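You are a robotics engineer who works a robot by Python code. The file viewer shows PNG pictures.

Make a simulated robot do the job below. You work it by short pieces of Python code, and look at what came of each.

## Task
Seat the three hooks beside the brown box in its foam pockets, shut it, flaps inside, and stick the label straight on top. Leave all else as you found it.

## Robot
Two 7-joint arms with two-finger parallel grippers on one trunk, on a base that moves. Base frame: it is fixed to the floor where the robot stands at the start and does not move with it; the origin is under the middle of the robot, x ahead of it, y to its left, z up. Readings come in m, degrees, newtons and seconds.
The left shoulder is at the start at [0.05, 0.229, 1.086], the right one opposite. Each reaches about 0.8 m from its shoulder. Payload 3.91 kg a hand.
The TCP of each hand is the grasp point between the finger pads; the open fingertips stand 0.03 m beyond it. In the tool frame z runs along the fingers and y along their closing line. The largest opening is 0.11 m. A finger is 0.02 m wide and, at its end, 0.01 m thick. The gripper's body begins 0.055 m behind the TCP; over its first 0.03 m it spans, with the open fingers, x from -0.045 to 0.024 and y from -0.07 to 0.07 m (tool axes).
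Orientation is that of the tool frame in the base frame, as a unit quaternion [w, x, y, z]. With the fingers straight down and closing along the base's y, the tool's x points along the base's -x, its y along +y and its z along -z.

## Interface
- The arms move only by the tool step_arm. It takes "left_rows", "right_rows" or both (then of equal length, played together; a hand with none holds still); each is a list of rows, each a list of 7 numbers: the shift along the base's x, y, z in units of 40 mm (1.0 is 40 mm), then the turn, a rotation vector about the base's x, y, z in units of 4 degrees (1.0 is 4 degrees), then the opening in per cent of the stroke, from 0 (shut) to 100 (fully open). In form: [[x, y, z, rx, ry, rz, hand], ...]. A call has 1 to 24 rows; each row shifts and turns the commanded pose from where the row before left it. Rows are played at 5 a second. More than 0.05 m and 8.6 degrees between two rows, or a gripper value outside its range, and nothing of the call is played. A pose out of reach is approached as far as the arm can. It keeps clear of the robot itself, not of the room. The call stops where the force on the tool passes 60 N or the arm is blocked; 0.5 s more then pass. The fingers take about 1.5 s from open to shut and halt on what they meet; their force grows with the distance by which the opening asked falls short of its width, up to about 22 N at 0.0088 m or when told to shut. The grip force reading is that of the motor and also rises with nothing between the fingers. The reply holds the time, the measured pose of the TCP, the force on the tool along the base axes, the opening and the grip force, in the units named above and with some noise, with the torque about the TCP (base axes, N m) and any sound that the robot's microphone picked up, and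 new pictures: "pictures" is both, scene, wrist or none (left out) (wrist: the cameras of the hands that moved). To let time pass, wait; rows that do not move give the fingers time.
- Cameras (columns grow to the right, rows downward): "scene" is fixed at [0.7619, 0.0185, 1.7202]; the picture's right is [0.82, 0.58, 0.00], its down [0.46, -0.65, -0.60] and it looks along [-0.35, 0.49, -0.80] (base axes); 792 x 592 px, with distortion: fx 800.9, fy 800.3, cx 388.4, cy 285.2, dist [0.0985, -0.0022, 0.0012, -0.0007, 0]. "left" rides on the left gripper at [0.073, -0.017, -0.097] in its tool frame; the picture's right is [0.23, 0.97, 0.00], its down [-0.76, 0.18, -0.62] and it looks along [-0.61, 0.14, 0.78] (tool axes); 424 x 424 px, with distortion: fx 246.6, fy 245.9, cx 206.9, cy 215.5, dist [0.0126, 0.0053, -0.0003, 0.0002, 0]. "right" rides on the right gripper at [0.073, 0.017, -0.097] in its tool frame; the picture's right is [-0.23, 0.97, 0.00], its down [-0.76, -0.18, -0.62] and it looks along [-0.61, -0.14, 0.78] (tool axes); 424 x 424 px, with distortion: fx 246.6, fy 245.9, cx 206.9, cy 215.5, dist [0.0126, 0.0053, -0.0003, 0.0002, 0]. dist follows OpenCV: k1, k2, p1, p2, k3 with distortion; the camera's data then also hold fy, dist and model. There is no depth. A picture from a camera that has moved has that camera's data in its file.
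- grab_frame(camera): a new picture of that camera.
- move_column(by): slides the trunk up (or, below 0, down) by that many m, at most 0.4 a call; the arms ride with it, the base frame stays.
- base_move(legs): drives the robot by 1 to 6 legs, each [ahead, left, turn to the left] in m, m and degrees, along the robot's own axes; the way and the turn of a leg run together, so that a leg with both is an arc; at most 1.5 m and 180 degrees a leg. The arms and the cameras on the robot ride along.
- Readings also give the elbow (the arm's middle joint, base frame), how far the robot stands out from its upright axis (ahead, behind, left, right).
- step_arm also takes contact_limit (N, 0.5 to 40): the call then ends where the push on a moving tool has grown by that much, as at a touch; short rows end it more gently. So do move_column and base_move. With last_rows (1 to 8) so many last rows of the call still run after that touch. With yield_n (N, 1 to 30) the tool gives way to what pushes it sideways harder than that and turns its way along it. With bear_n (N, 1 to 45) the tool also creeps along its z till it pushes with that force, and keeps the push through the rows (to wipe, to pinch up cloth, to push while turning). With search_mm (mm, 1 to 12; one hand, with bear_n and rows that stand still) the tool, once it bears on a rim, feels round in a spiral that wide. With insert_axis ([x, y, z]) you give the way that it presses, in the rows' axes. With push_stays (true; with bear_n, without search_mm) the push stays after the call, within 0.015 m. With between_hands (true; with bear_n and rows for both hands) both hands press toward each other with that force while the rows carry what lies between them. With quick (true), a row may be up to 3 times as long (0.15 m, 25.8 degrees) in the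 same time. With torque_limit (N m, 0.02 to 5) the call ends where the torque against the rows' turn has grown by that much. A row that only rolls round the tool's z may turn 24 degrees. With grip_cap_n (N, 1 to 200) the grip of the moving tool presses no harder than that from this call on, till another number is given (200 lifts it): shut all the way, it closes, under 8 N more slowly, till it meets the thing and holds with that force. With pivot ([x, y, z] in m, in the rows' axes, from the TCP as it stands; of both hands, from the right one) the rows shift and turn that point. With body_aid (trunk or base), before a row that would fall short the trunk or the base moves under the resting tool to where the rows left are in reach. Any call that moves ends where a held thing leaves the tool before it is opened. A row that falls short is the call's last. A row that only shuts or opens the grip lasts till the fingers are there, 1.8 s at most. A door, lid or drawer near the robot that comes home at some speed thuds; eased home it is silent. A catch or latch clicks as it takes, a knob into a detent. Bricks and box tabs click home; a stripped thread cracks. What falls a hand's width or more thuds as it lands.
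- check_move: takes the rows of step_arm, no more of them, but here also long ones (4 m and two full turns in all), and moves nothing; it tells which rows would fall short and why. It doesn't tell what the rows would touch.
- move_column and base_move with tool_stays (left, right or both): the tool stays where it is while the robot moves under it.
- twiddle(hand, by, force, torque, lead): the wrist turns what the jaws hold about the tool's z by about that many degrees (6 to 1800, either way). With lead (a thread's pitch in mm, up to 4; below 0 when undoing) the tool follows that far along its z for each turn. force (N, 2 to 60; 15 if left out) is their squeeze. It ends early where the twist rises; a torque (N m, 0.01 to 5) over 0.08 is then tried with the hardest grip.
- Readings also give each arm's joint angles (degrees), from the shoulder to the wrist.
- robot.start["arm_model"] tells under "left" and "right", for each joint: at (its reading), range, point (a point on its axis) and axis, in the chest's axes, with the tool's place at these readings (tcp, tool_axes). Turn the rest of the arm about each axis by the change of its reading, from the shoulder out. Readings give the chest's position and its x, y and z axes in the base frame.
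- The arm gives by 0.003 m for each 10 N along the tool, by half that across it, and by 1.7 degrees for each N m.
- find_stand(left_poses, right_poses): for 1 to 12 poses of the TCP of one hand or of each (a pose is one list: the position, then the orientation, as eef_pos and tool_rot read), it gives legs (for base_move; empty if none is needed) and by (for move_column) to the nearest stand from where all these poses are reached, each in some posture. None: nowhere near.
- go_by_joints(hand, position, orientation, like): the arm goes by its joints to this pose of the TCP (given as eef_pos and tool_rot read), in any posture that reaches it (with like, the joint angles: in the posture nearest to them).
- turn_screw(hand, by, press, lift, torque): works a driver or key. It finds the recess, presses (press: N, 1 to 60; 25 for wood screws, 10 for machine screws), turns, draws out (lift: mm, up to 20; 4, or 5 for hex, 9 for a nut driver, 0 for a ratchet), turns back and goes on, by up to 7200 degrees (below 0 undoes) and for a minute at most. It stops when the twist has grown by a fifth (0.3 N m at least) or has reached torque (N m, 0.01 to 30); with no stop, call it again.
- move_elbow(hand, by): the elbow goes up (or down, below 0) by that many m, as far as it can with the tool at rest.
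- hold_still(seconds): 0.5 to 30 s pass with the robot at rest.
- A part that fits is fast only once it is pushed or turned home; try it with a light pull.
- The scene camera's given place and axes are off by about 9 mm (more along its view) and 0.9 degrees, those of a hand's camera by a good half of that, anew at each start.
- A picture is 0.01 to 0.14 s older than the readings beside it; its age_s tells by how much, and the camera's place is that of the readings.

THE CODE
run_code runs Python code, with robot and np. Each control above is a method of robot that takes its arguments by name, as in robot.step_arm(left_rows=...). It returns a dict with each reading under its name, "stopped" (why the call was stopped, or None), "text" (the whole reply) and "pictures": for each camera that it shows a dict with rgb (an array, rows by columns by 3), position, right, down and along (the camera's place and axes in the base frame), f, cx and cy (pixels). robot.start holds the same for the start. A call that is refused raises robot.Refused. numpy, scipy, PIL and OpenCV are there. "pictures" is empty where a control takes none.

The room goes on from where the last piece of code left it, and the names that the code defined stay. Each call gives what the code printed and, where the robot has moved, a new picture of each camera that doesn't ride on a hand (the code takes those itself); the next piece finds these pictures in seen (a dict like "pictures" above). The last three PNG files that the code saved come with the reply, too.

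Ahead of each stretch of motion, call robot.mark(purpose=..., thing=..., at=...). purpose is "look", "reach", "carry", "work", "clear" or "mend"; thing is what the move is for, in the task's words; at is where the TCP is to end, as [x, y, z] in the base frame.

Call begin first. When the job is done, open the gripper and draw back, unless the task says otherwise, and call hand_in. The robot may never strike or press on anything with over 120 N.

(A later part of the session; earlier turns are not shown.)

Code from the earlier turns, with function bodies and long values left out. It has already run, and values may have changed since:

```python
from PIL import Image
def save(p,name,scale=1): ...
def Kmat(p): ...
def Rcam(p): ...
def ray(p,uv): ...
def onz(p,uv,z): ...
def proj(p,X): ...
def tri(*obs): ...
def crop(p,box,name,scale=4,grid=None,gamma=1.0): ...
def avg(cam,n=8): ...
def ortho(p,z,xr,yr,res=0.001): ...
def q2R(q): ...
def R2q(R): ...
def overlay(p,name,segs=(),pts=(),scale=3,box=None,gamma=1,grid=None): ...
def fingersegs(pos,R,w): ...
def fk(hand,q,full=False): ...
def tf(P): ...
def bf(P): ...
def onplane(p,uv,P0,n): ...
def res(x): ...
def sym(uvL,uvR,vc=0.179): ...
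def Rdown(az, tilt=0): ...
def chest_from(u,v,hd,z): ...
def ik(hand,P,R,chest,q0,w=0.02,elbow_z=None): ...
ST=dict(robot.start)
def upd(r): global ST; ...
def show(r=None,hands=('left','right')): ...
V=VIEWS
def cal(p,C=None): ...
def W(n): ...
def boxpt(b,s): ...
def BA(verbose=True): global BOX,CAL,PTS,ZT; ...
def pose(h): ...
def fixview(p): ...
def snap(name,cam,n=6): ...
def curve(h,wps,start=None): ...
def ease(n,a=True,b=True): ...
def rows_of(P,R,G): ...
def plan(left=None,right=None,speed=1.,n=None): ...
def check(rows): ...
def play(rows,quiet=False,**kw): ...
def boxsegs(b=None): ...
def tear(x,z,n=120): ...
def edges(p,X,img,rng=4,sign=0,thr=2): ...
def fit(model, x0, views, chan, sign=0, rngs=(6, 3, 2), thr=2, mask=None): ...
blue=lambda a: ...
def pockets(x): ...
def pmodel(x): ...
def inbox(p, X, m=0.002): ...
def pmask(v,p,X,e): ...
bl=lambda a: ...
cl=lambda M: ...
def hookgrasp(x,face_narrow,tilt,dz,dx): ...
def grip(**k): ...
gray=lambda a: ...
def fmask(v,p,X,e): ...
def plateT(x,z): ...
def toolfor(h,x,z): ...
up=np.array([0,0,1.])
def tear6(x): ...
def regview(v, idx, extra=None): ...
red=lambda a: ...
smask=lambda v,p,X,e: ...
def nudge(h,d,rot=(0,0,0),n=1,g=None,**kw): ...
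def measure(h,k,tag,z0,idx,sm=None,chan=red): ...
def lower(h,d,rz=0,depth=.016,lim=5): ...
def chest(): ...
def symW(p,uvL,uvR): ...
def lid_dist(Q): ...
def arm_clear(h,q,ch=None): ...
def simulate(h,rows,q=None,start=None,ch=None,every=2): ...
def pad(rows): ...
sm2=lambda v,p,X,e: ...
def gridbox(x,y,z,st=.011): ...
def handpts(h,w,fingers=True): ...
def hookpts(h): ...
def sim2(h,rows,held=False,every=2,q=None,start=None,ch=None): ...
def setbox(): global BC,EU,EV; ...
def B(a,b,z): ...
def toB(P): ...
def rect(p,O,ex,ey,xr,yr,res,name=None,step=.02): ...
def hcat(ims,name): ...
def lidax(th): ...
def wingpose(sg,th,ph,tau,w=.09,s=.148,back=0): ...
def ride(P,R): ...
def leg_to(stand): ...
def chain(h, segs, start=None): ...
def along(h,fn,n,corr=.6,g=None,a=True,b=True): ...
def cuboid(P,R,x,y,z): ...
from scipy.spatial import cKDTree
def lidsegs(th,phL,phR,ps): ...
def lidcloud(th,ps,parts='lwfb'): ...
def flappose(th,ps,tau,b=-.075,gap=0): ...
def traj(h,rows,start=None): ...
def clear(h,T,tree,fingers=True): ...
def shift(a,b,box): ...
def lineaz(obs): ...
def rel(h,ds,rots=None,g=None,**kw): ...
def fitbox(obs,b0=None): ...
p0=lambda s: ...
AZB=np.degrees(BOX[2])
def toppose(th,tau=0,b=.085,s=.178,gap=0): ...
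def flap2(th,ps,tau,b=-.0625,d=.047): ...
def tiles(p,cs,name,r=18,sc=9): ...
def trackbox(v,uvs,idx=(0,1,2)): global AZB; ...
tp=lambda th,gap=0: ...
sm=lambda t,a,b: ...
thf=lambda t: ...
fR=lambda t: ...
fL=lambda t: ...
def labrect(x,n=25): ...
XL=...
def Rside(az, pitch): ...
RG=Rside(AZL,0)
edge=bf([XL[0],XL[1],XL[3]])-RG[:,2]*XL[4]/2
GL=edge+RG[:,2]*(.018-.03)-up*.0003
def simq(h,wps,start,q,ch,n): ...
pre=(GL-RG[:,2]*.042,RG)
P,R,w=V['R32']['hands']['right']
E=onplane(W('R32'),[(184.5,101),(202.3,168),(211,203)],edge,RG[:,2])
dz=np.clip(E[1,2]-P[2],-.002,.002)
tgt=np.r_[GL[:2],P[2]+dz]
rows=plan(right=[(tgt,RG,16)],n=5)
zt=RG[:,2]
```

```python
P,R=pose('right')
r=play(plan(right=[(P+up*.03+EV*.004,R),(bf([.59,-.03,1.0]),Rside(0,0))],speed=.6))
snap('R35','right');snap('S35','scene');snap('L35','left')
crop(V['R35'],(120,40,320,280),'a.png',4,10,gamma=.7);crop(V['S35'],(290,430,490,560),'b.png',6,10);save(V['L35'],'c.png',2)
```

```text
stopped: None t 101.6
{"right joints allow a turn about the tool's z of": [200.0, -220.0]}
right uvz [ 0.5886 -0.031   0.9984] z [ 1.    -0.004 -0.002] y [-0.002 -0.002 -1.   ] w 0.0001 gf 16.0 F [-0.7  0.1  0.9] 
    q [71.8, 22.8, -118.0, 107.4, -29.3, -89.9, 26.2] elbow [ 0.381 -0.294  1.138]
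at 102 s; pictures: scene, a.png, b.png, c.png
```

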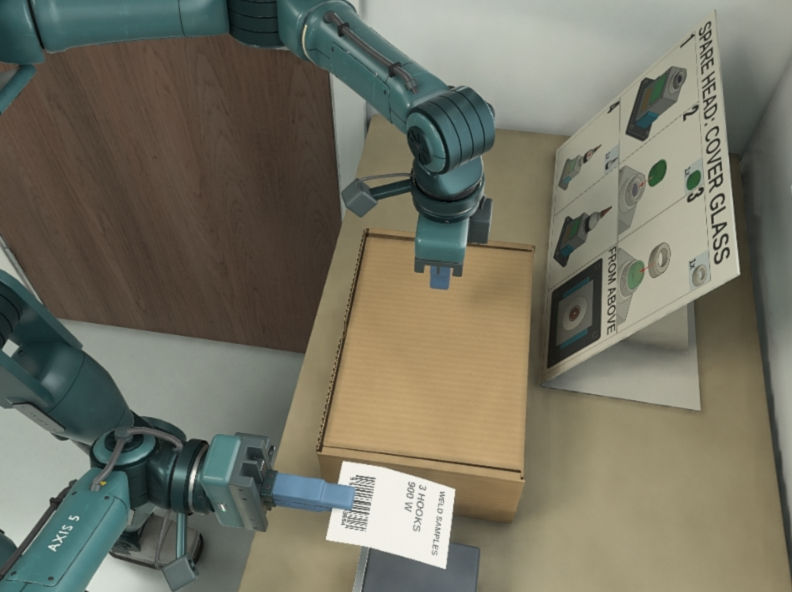

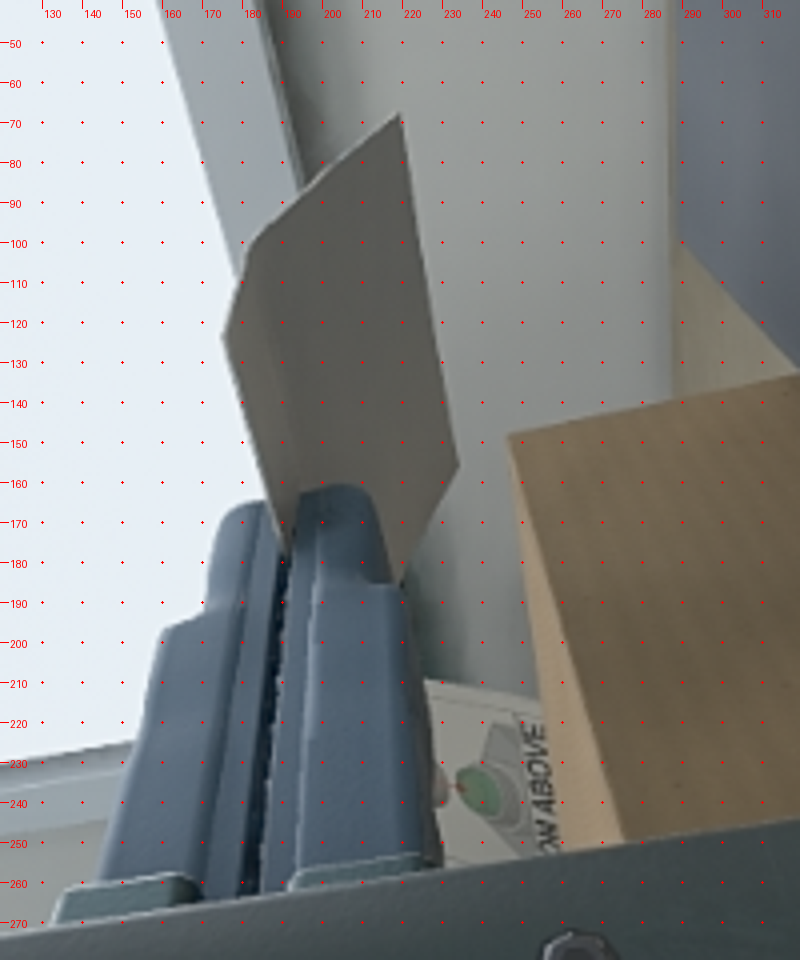

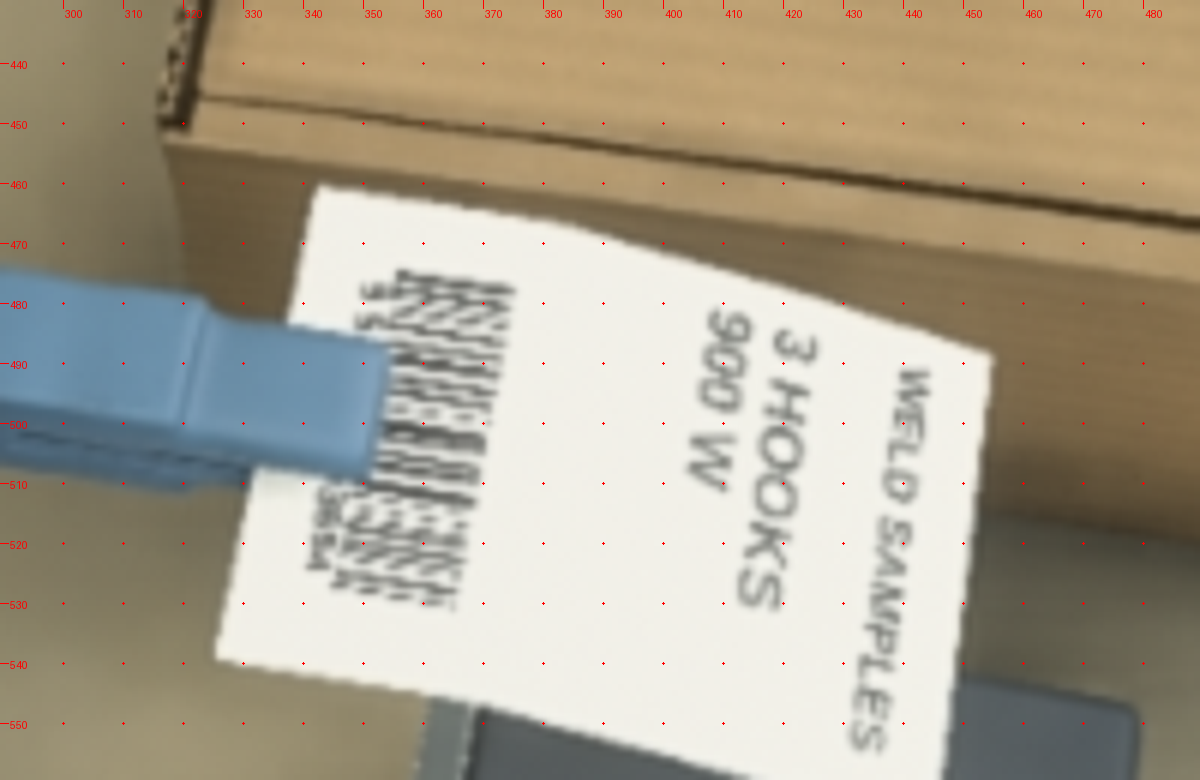

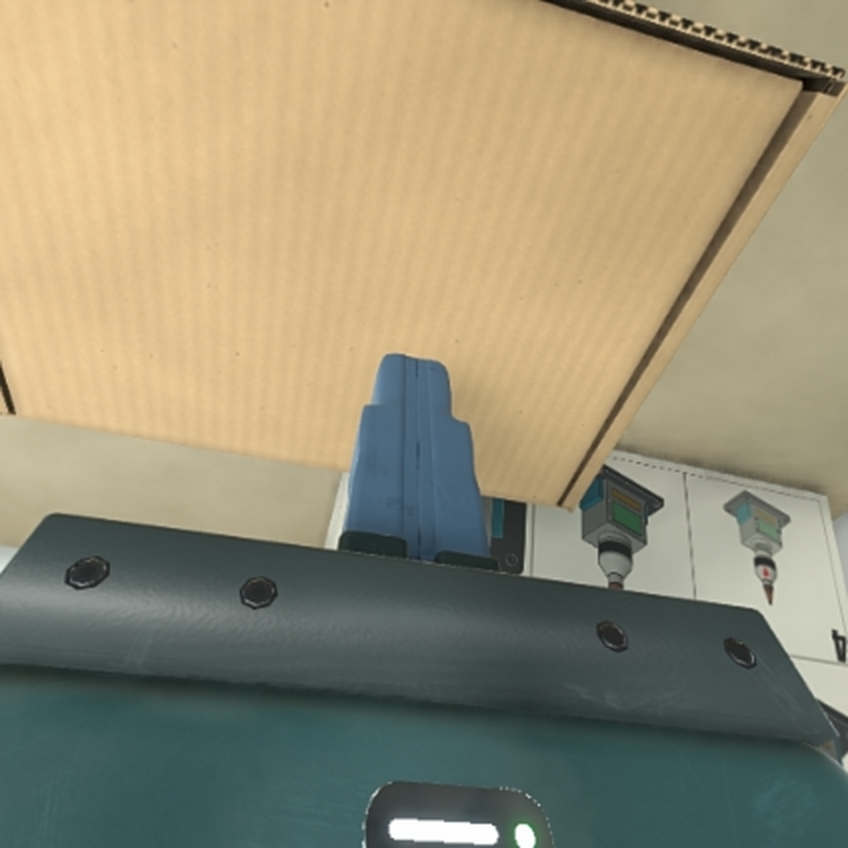

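```python
P,R,w=V['R35']['hands']['right']
C={n:tri((W('S35'),s),(W('R35'),q))for n,s,q in(('nearR',(325.2,539.3),(174.7,123.5)),('hingeR',(369,546.5),(181.7,101)),('farR',(446,567.5),(219.3,67.3)),('farL',(455,488.7),(234.2,155.7)))}
for n,(X,e) in C.items(): print(n,tf(X),(X-P)@R,e)
Q=onz(W('S35'),[(325.2,539.3),(342.2,460)],P[2]);print((Q-P)@R,'yaw in hand',np.degrees(np.arctan2(-((Q[1]-Q[0])@R[:,2]),-(Q[1]-Q[0])@R[:,0])))
Q=onz(W('S35'),[(446,567.5),(455,488.7)],C['farL'][0][2]);print((Q-P)@R,'yaw in hand',np.degrees(np.arctan2(-((Q[1]-Q[0])@R[:,2]),-(Q[1]-Q[0])@R[:,0])))
Image.fromarray(np.concatenate([tiles(V[v],[(446,567),(320,450),(521,478),(532,246),(366,230)],'a.png',14) for v in('S28','S35')])).save('a.png')
crop(V['L35'],(250,0,424,270),'b.png',4,10)
```

```text
nearR [ 0.5998 -0.0701  0.998 ] [0.0387 0.0003 0.0116] [0.0003, 0.0003]
hingeR [ 0.6399 -0.07    0.9983] [ 0.0384 -0.0001  0.0517] [0.0008, 0.0008]
farR [ 0.7106 -0.0706  0.9742] [0.0387 0.0238 0.1225] [0.0002, 0.0002]
farL [0.711  0.0044 0.974 ] [-0.0363  0.0239  0.1225] [0.0004, 0.0004]
[[ 0.0391  0.      0.0117]
 [-0.0376 -0.0001  0.0117]] yaw in hand 0.05318393675256831
[[ 0.0384  0.024   0.1225]
 [-0.0367  0.0239  0.1223]] yaw in hand 0.11505726155077015
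at 102 s; pictures: a.png, b.png
```

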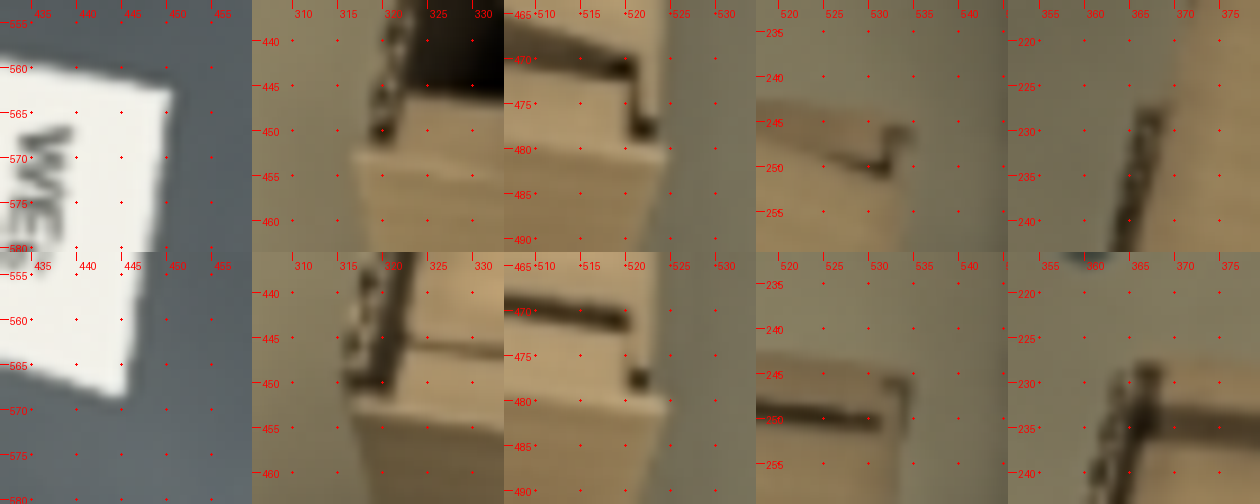

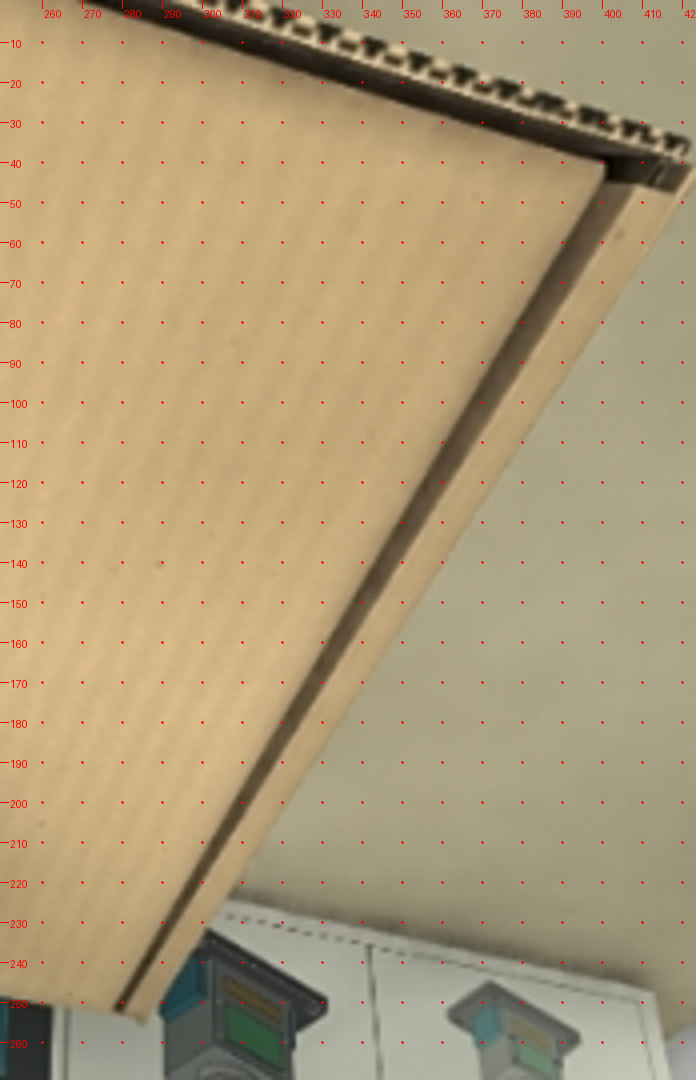

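```python
zlid=lambda a:.9557+.027*a
trackbox('S35',[(521.4,477.8),(532.3,246.3),(319.4,450)],(1,2,0))
for v,uv in(('L35',[(400.5,40.5),(277.7,250)]),):
    Q=tf(onplane(W(v),uv,B(0,0,zlid(0)),up-.027*EU));print('lid side az',np.degrees(np.arctan2(*(Q[1]-Q[0])[[1,0]])))
AF=.0595
def labpose(delta,p,lift=0):
    R=Rside(AZB,p);d=np.radians(delta)
    hinge=B(AF-.075*np.cos(d),0,zlid(AF)+.075*np.sin(d)+lift)
    return hinge-R@[.0008,0,.0517],R
rows=plan(right=[(labpose(18.7,0,.016)[0]-EV*.03,Rside(AZB,0)),labpose(18.7,0,.008)],speed=.7)
if check(rows):
    r=play(rows);print(toB(pose('right')[0]),toB(labpose(18.7,0,.008)[0]))
    snap('R36','right');snap('S36','scene');snap('L36','left')
    rect(W('S36'),B(0,0,pose('right')[0][2]),-EV,EU,(-.17,.17),(-.13,.12),.0003,'a.png',.02);save(V['L36'],'b.png',2);save(V['R36'],'c.png',2)
```

```text
box moved [ 0.0099 -0.001 ] az 0.7612587249165422 [-0.6 -0.4  0.   0.5  0.6 -0.1]
lid side az 0.6441984892907539
9 rows: every row is in reach
stopped: None t 103.9
{"right joints allow a turn about the tool's z of": [170.0, -210.0]}
right uvz [0.6068 0.1845 0.9882] z [1.    0.01  0.002] y [ 0.002  0.002 -1.   ] w 0.0001 gf 15.9 F [-0.  -0.1  0.5] 
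    q [63.8, -14.8, -111.8, 70.1, -21.5, -87.3, 21.1] elbow [ 0.387 -0.096  1.103]
[-0.0635  0.0015  0.9882] [-0.0632  0.0008  0.9894]
at 104 s; pictures: scene, a.png, b.png, c.png
```

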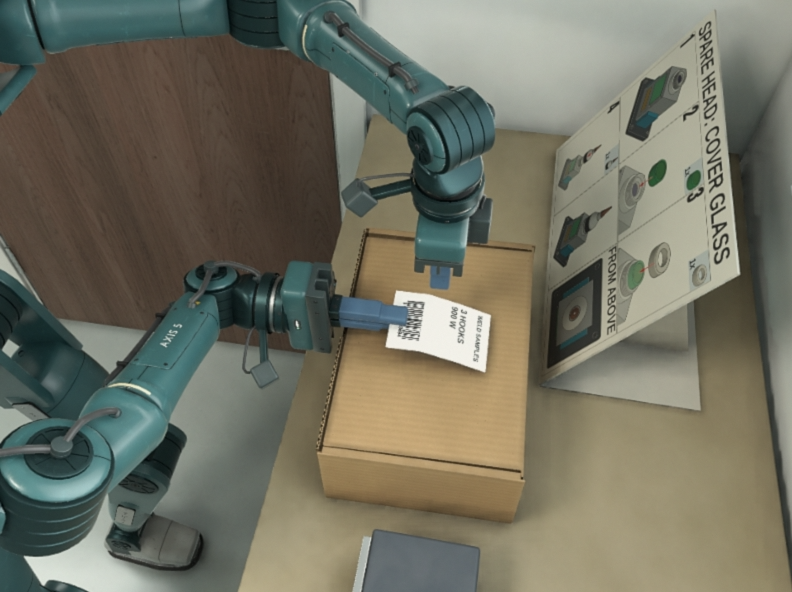

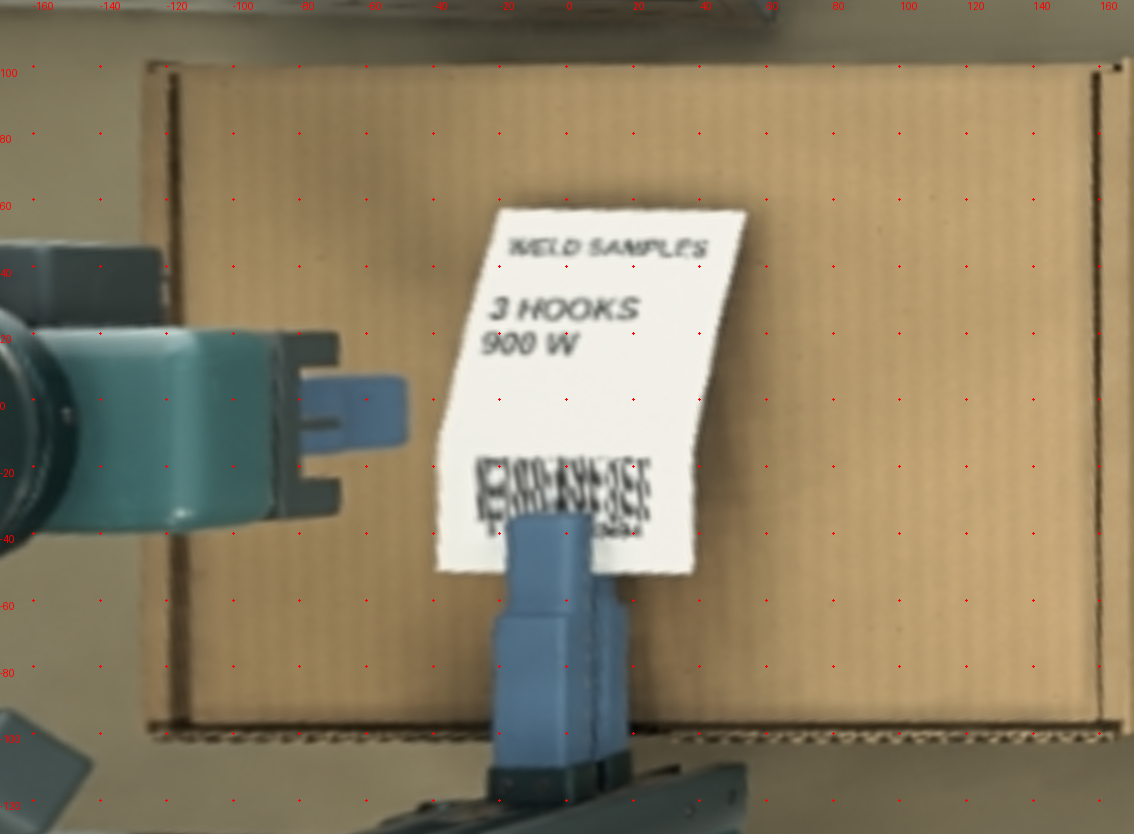

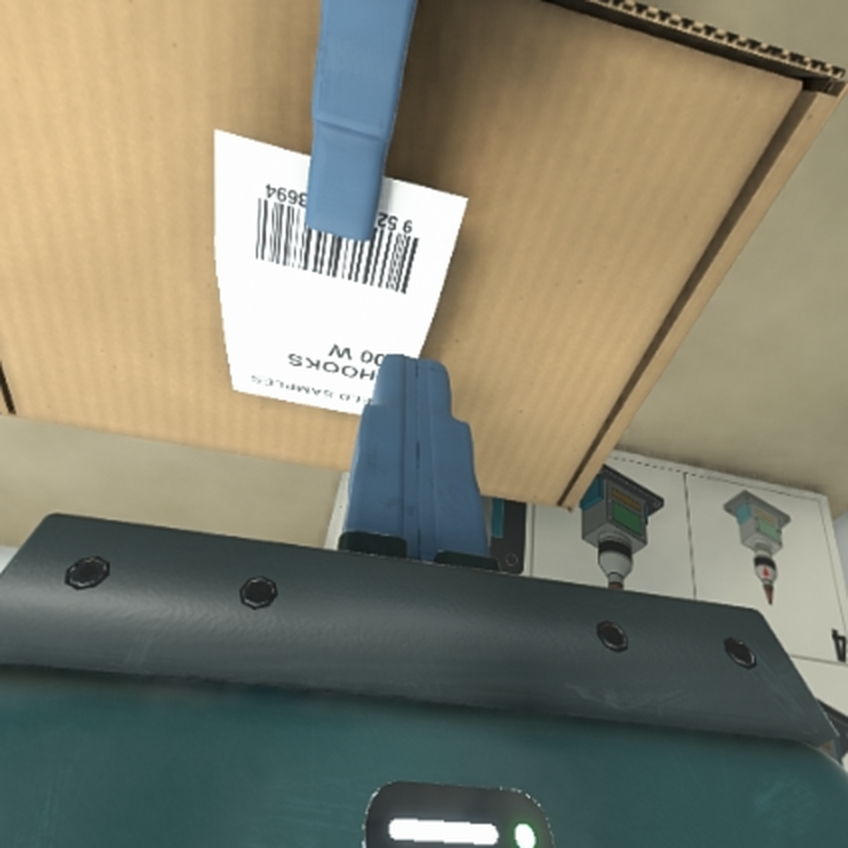

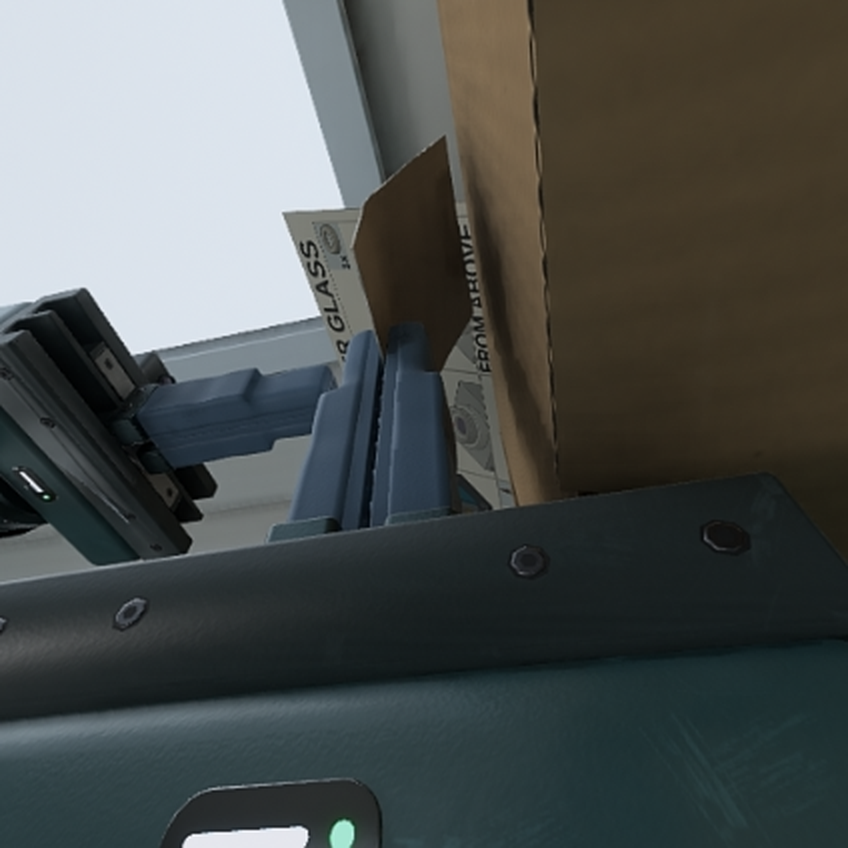

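```python
def fR(t):
    a=sm(t,0,.22);b=sm(t,.22,1)
    return labpose(18.7-18.7*b,23*b,.008*(1-a))
pressL=lambda a,b=0,gap=0:(B(a,b,zlid(a)+.03+.0005+gap),Rdown(AZB,1.5))
rows={'right':along('right',fR,10,corr=.6),'left':chain('left',[([pressL(.024,0,.012)],10)])}
TL,TR=traj('left',rows['left']),traj('right',rows['right'])
tr=cKDTree(handpts('right',0)@TR[-1][1].T+TR[-1][0]);print(clear('left',TL[-1:]+[(*pressL(.024),0)],tr))
if check(rows):
    robot.mark(purpose='carry',thing='label',at=fR(1)[0].tolist())
    r=play(rows);print(toB(pose('right')[0]),toB(fR(1)[0]))
    snap('R37','right');snap('S37','scene');snap('L37','left')
    rect(W('S37'),B(0,0,zlid(0)),-EV,EU+.027*up,(-.17,.17),(-.13,.12),.0003,'a.png',.02);save(V['L37'],'b.png',2);crop(V['R37'],(110,40,310,280),'c.png',4,20,gamma=.7)
```

```text
left max step 8.0 0.2
[0.036 0.025]
10 rows: every row is in reach
stopped: None t 106.2
{"left joints allow a turn about the tool's z of": [210.0, -130.0], "right joints allow a turn about the tool's z of": [160.0, -200.0]}
right uvz [0.6088 0.1841 0.9799] z [ 0.918  0.01  -0.396] y [-0.396 -0.004 -0.918] w 0.0001 gf 16.4 F [-1.5 -1.1 -0.7] 
    q [65.2, -11.5, -99.5, 76.4, -0.5, -81.9, 6.8] elbow [ 0.397 -0.112  1.112]
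left uvz [0.6944 0.1841 0.9984] z [ 0.024 -0.003 -1.   ] y [-0.014  1.    -0.003] w 0.0 gf 0.0 F [ 0.2 -0.1  0. ] 
    q [79.3, 25.5, -79.9, 64.1, 78.2, -89.5, 44.5] elbow [0.459 0.379 1.19 ]
[-0.0614  0.0011  0.9799] [-0.0631  0.0008  0.9775]
at 106 s; pictures: scene, a.png, b.png, c.png
```

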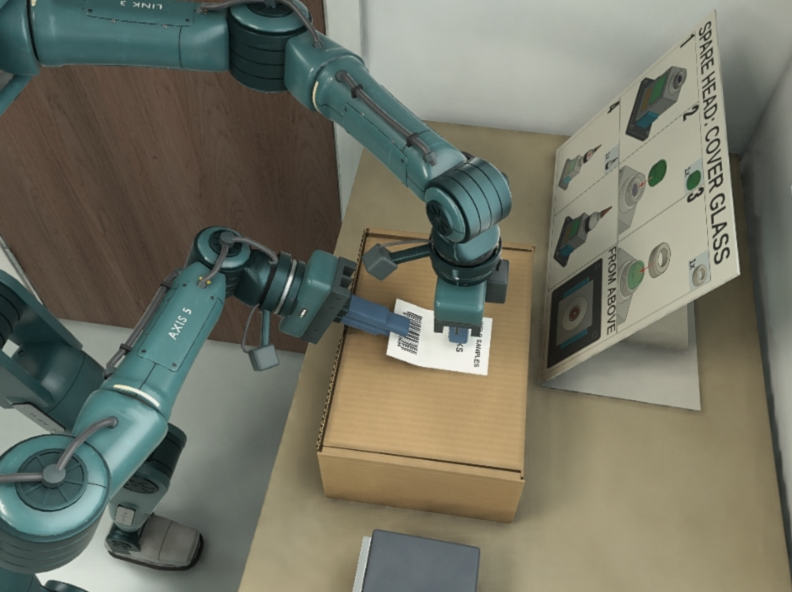

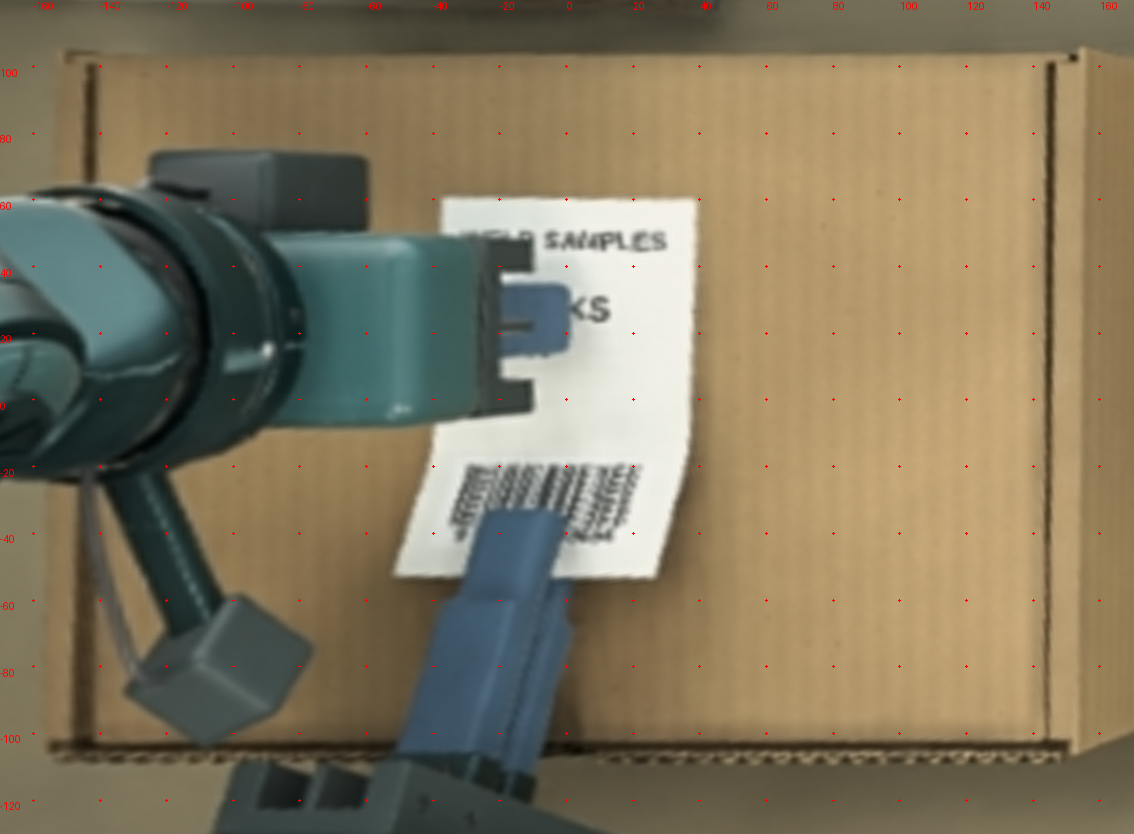

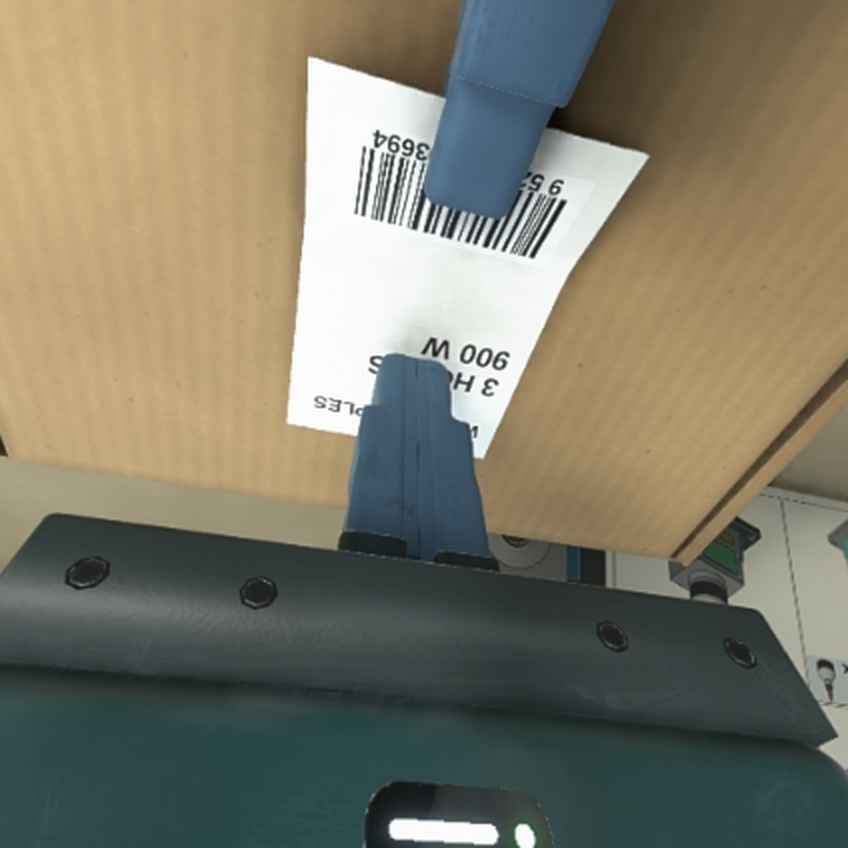

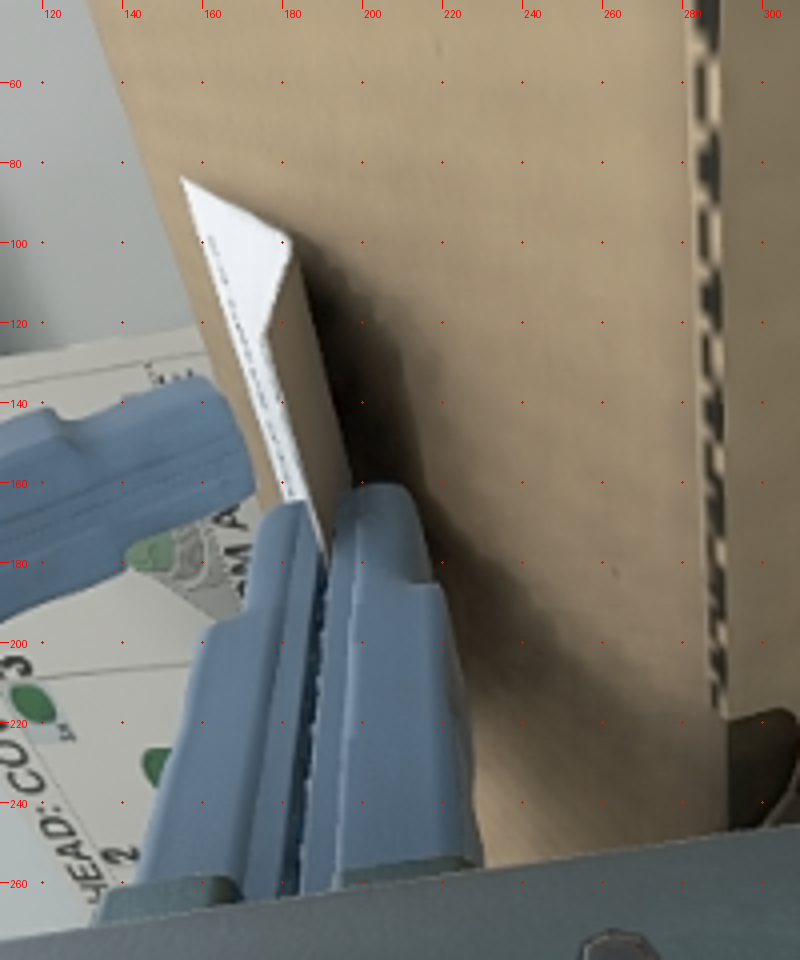

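```python
robot.mark(purpose='work',thing='label',at=pressL(.024)[0].tolist())
rl=np.zeros((9,7));rl[:,2]=-np.array([4,4,2,1.5,1.5,1,1,1,1])*.001/.04
rr=np.zeros((9,7));rr[0,2]=-.0012/.04
r=play({'left':rl,'right':rr},contact_limit=10);print(toB(pose('left')[0]),toB(pose('right')[0]))
snap('R38','right');snap('S38','scene');snap('L38','left')
rect(W('S38'),B(0,0,zlid(0)),-EV,EU+.027*up,(-.17,.17),(-.13,.12),.0003,'a.png',.02);crop(V['R38'],(110,40,310,280),'c.png',4,20,gamma=.7)
```

```text
stopped: stopped in row 9 (left hand): the force on the tool changed by as much as was asked; the commanded pose now lies on the row's line, as far along as the tool got t 108.8
{"left joints allow a turn about the tool's z of": [210.0, -130.0], "right joints allow a turn about the tool's z of": [160.0, -200.0], 'stopped in row 9 (left hand)': "the force on the tool changed by as much as was asked; the commanded pose now lies on the row's line, as far along as the tool got"}
left uvz [0.6944 0.1843 0.9873] z [ 0.026 -0.004 -1.   ] y [-0.014  1.    -0.004] w 0.0 gf 0.0 F [-0.1  0.   0.4] 
    q [78.1, 25.4, -79.9, 63.8, 77.3, -88.4, 44.4] elbow [0.459 0.377 1.185]
right uvz [0.6098 0.1846 0.9787] z [ 0.918  0.009 -0.397] y [-0.397 -0.005 -0.918] w 0.0001 gf 16.5 F [-0.3 -0.5  0.3] 
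    q [65.2, -11.5, -99.5, 76.2, -0.4, -81.8, 6.7] elbow [ 0.396 -0.108  1.111]
[0.0242 0.0001 0.9873] [-0.0605  0.0016  0.9787]
at 109 s; pictures: scene, a.png, c.png
```

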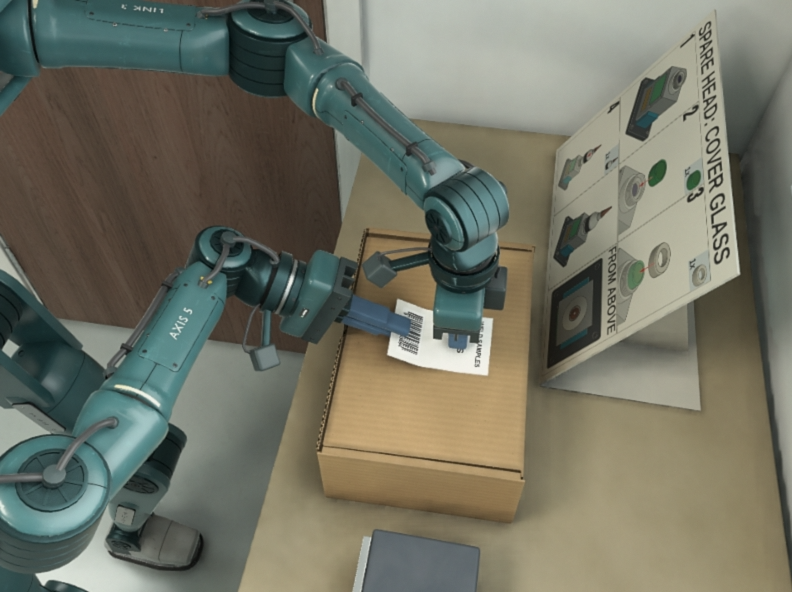

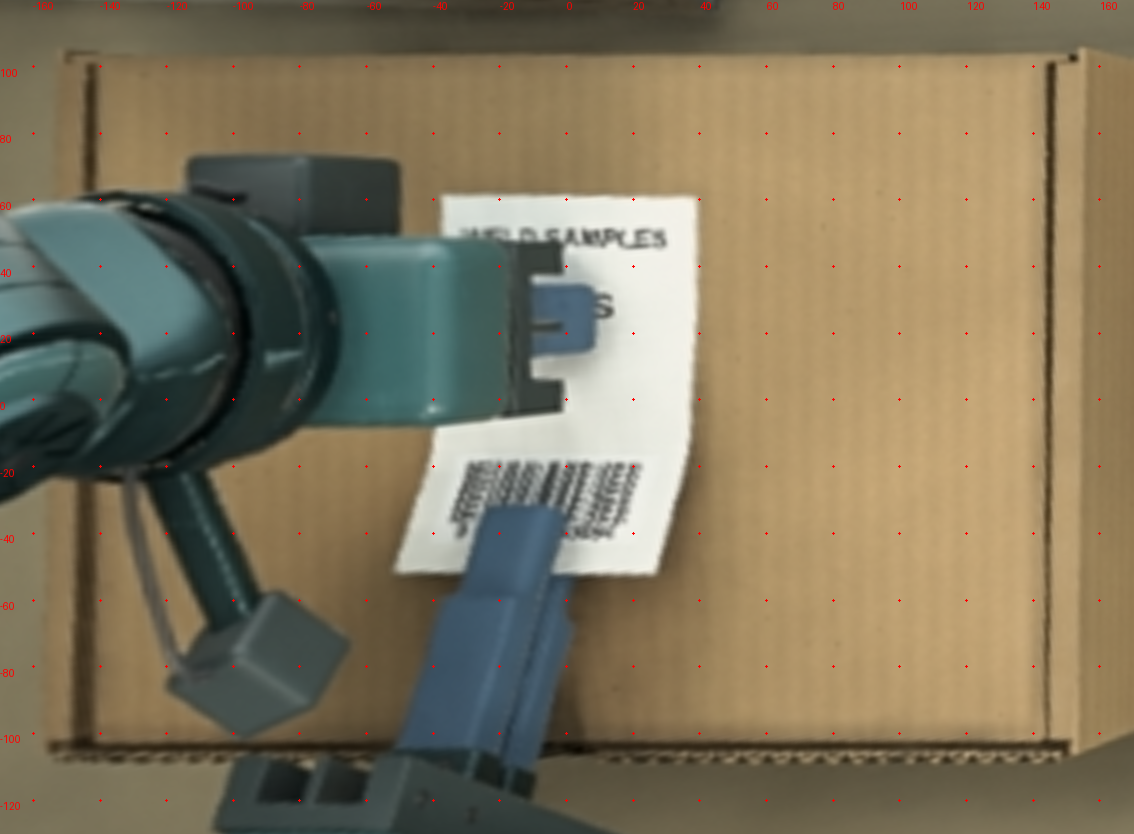

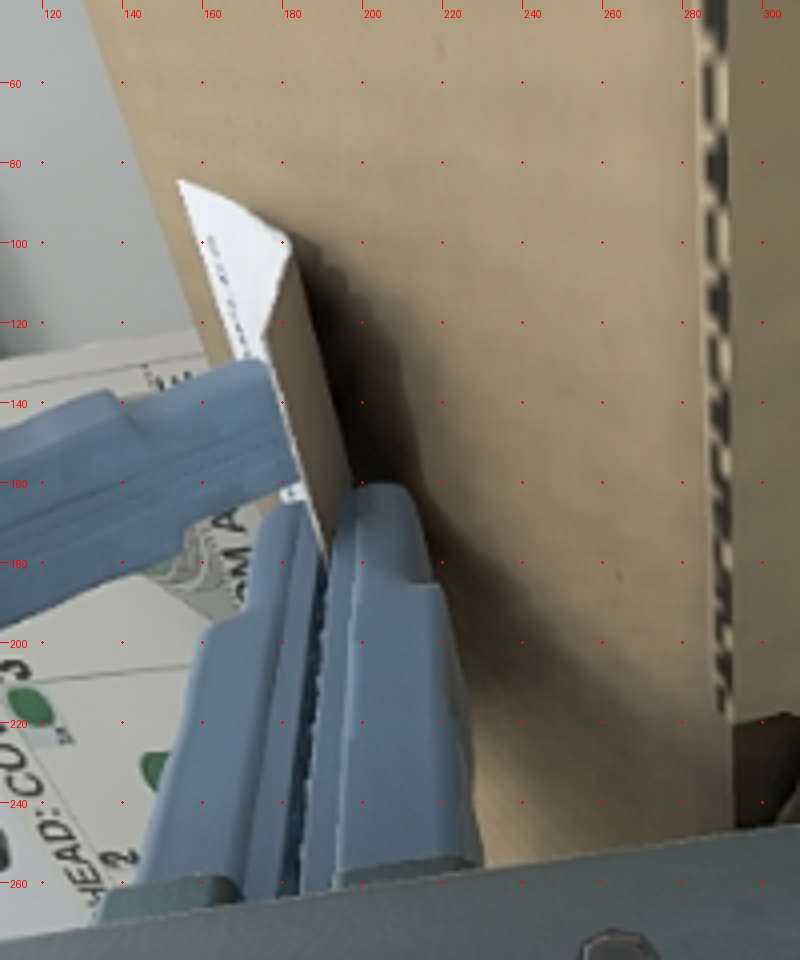

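```python
P,R=pose('right');y,z=R[:,1],R[:,2]
ds=[0*y,-y*.001,-y*.0015-z*.002,-z*.007,-z*.014,-z*.02,-z*.02-EV*.01,-z*.012-EV*.015,-z*.004-EV*.008]
rr=np.array([[*(d/.04),0,0,0,0 if i==0 else 8] for i,d in enumerate(ds)])
rl=np.zeros((len(rr),7));rl[0,2]=-.002/.04
if check({'left':rl,'right':rr}):
    robot.mark(purpose='clear',thing='label',at=(P+np.sum(ds,0)).tolist())
    r=play({'left':rl,'right':rr})
    snap('R39','right');snap('S39','scene');snap('L39','left')
    rect(W('S39'),B(0,0,zlid(0)),-EV,EU+.027*up,(-.17,.17),(-.13,.12),.0003,'a.png',.02);save(V['L39'],'b.png',2);crop(V['R39'],(110,40,310,280),'c.png',4,20,gamma=.7)
```

```text
9 rows: every row is in reach
stopped: None t 110.9
{"left joints allow a turn about the tool's z of": [210.0, -130.0], "right joints allow a turn about the tool's z of": [140.0, -220.0]}
left uvz [0.6938 0.1853 0.9869] z [ 0.03  -0.004 -1.   ] y [-0.016  1.    -0.005] w 0.0 gf 0.1 F [ 0.1 -1.3  2.9] 
    q [78.0, 25.5, -79.8, 63.9, 77.3, -88.3, 44.3] elbow [0.459 0.377 1.185]
right uvz [0.5409 0.1504 1.0116] z [ 0.918  0.012 -0.396] y [-0.396 -0.003 -0.918] w 0.0085 gf 0.1 F [0.2 0.6 0.7] 
    q [66.4, -4.4, -99.6, 98.9, -0.4, -97.3, 6.9] elbow [ 0.403 -0.151  1.114]
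at 111 s; pictures: scene, a.png, b.png, c.png
```

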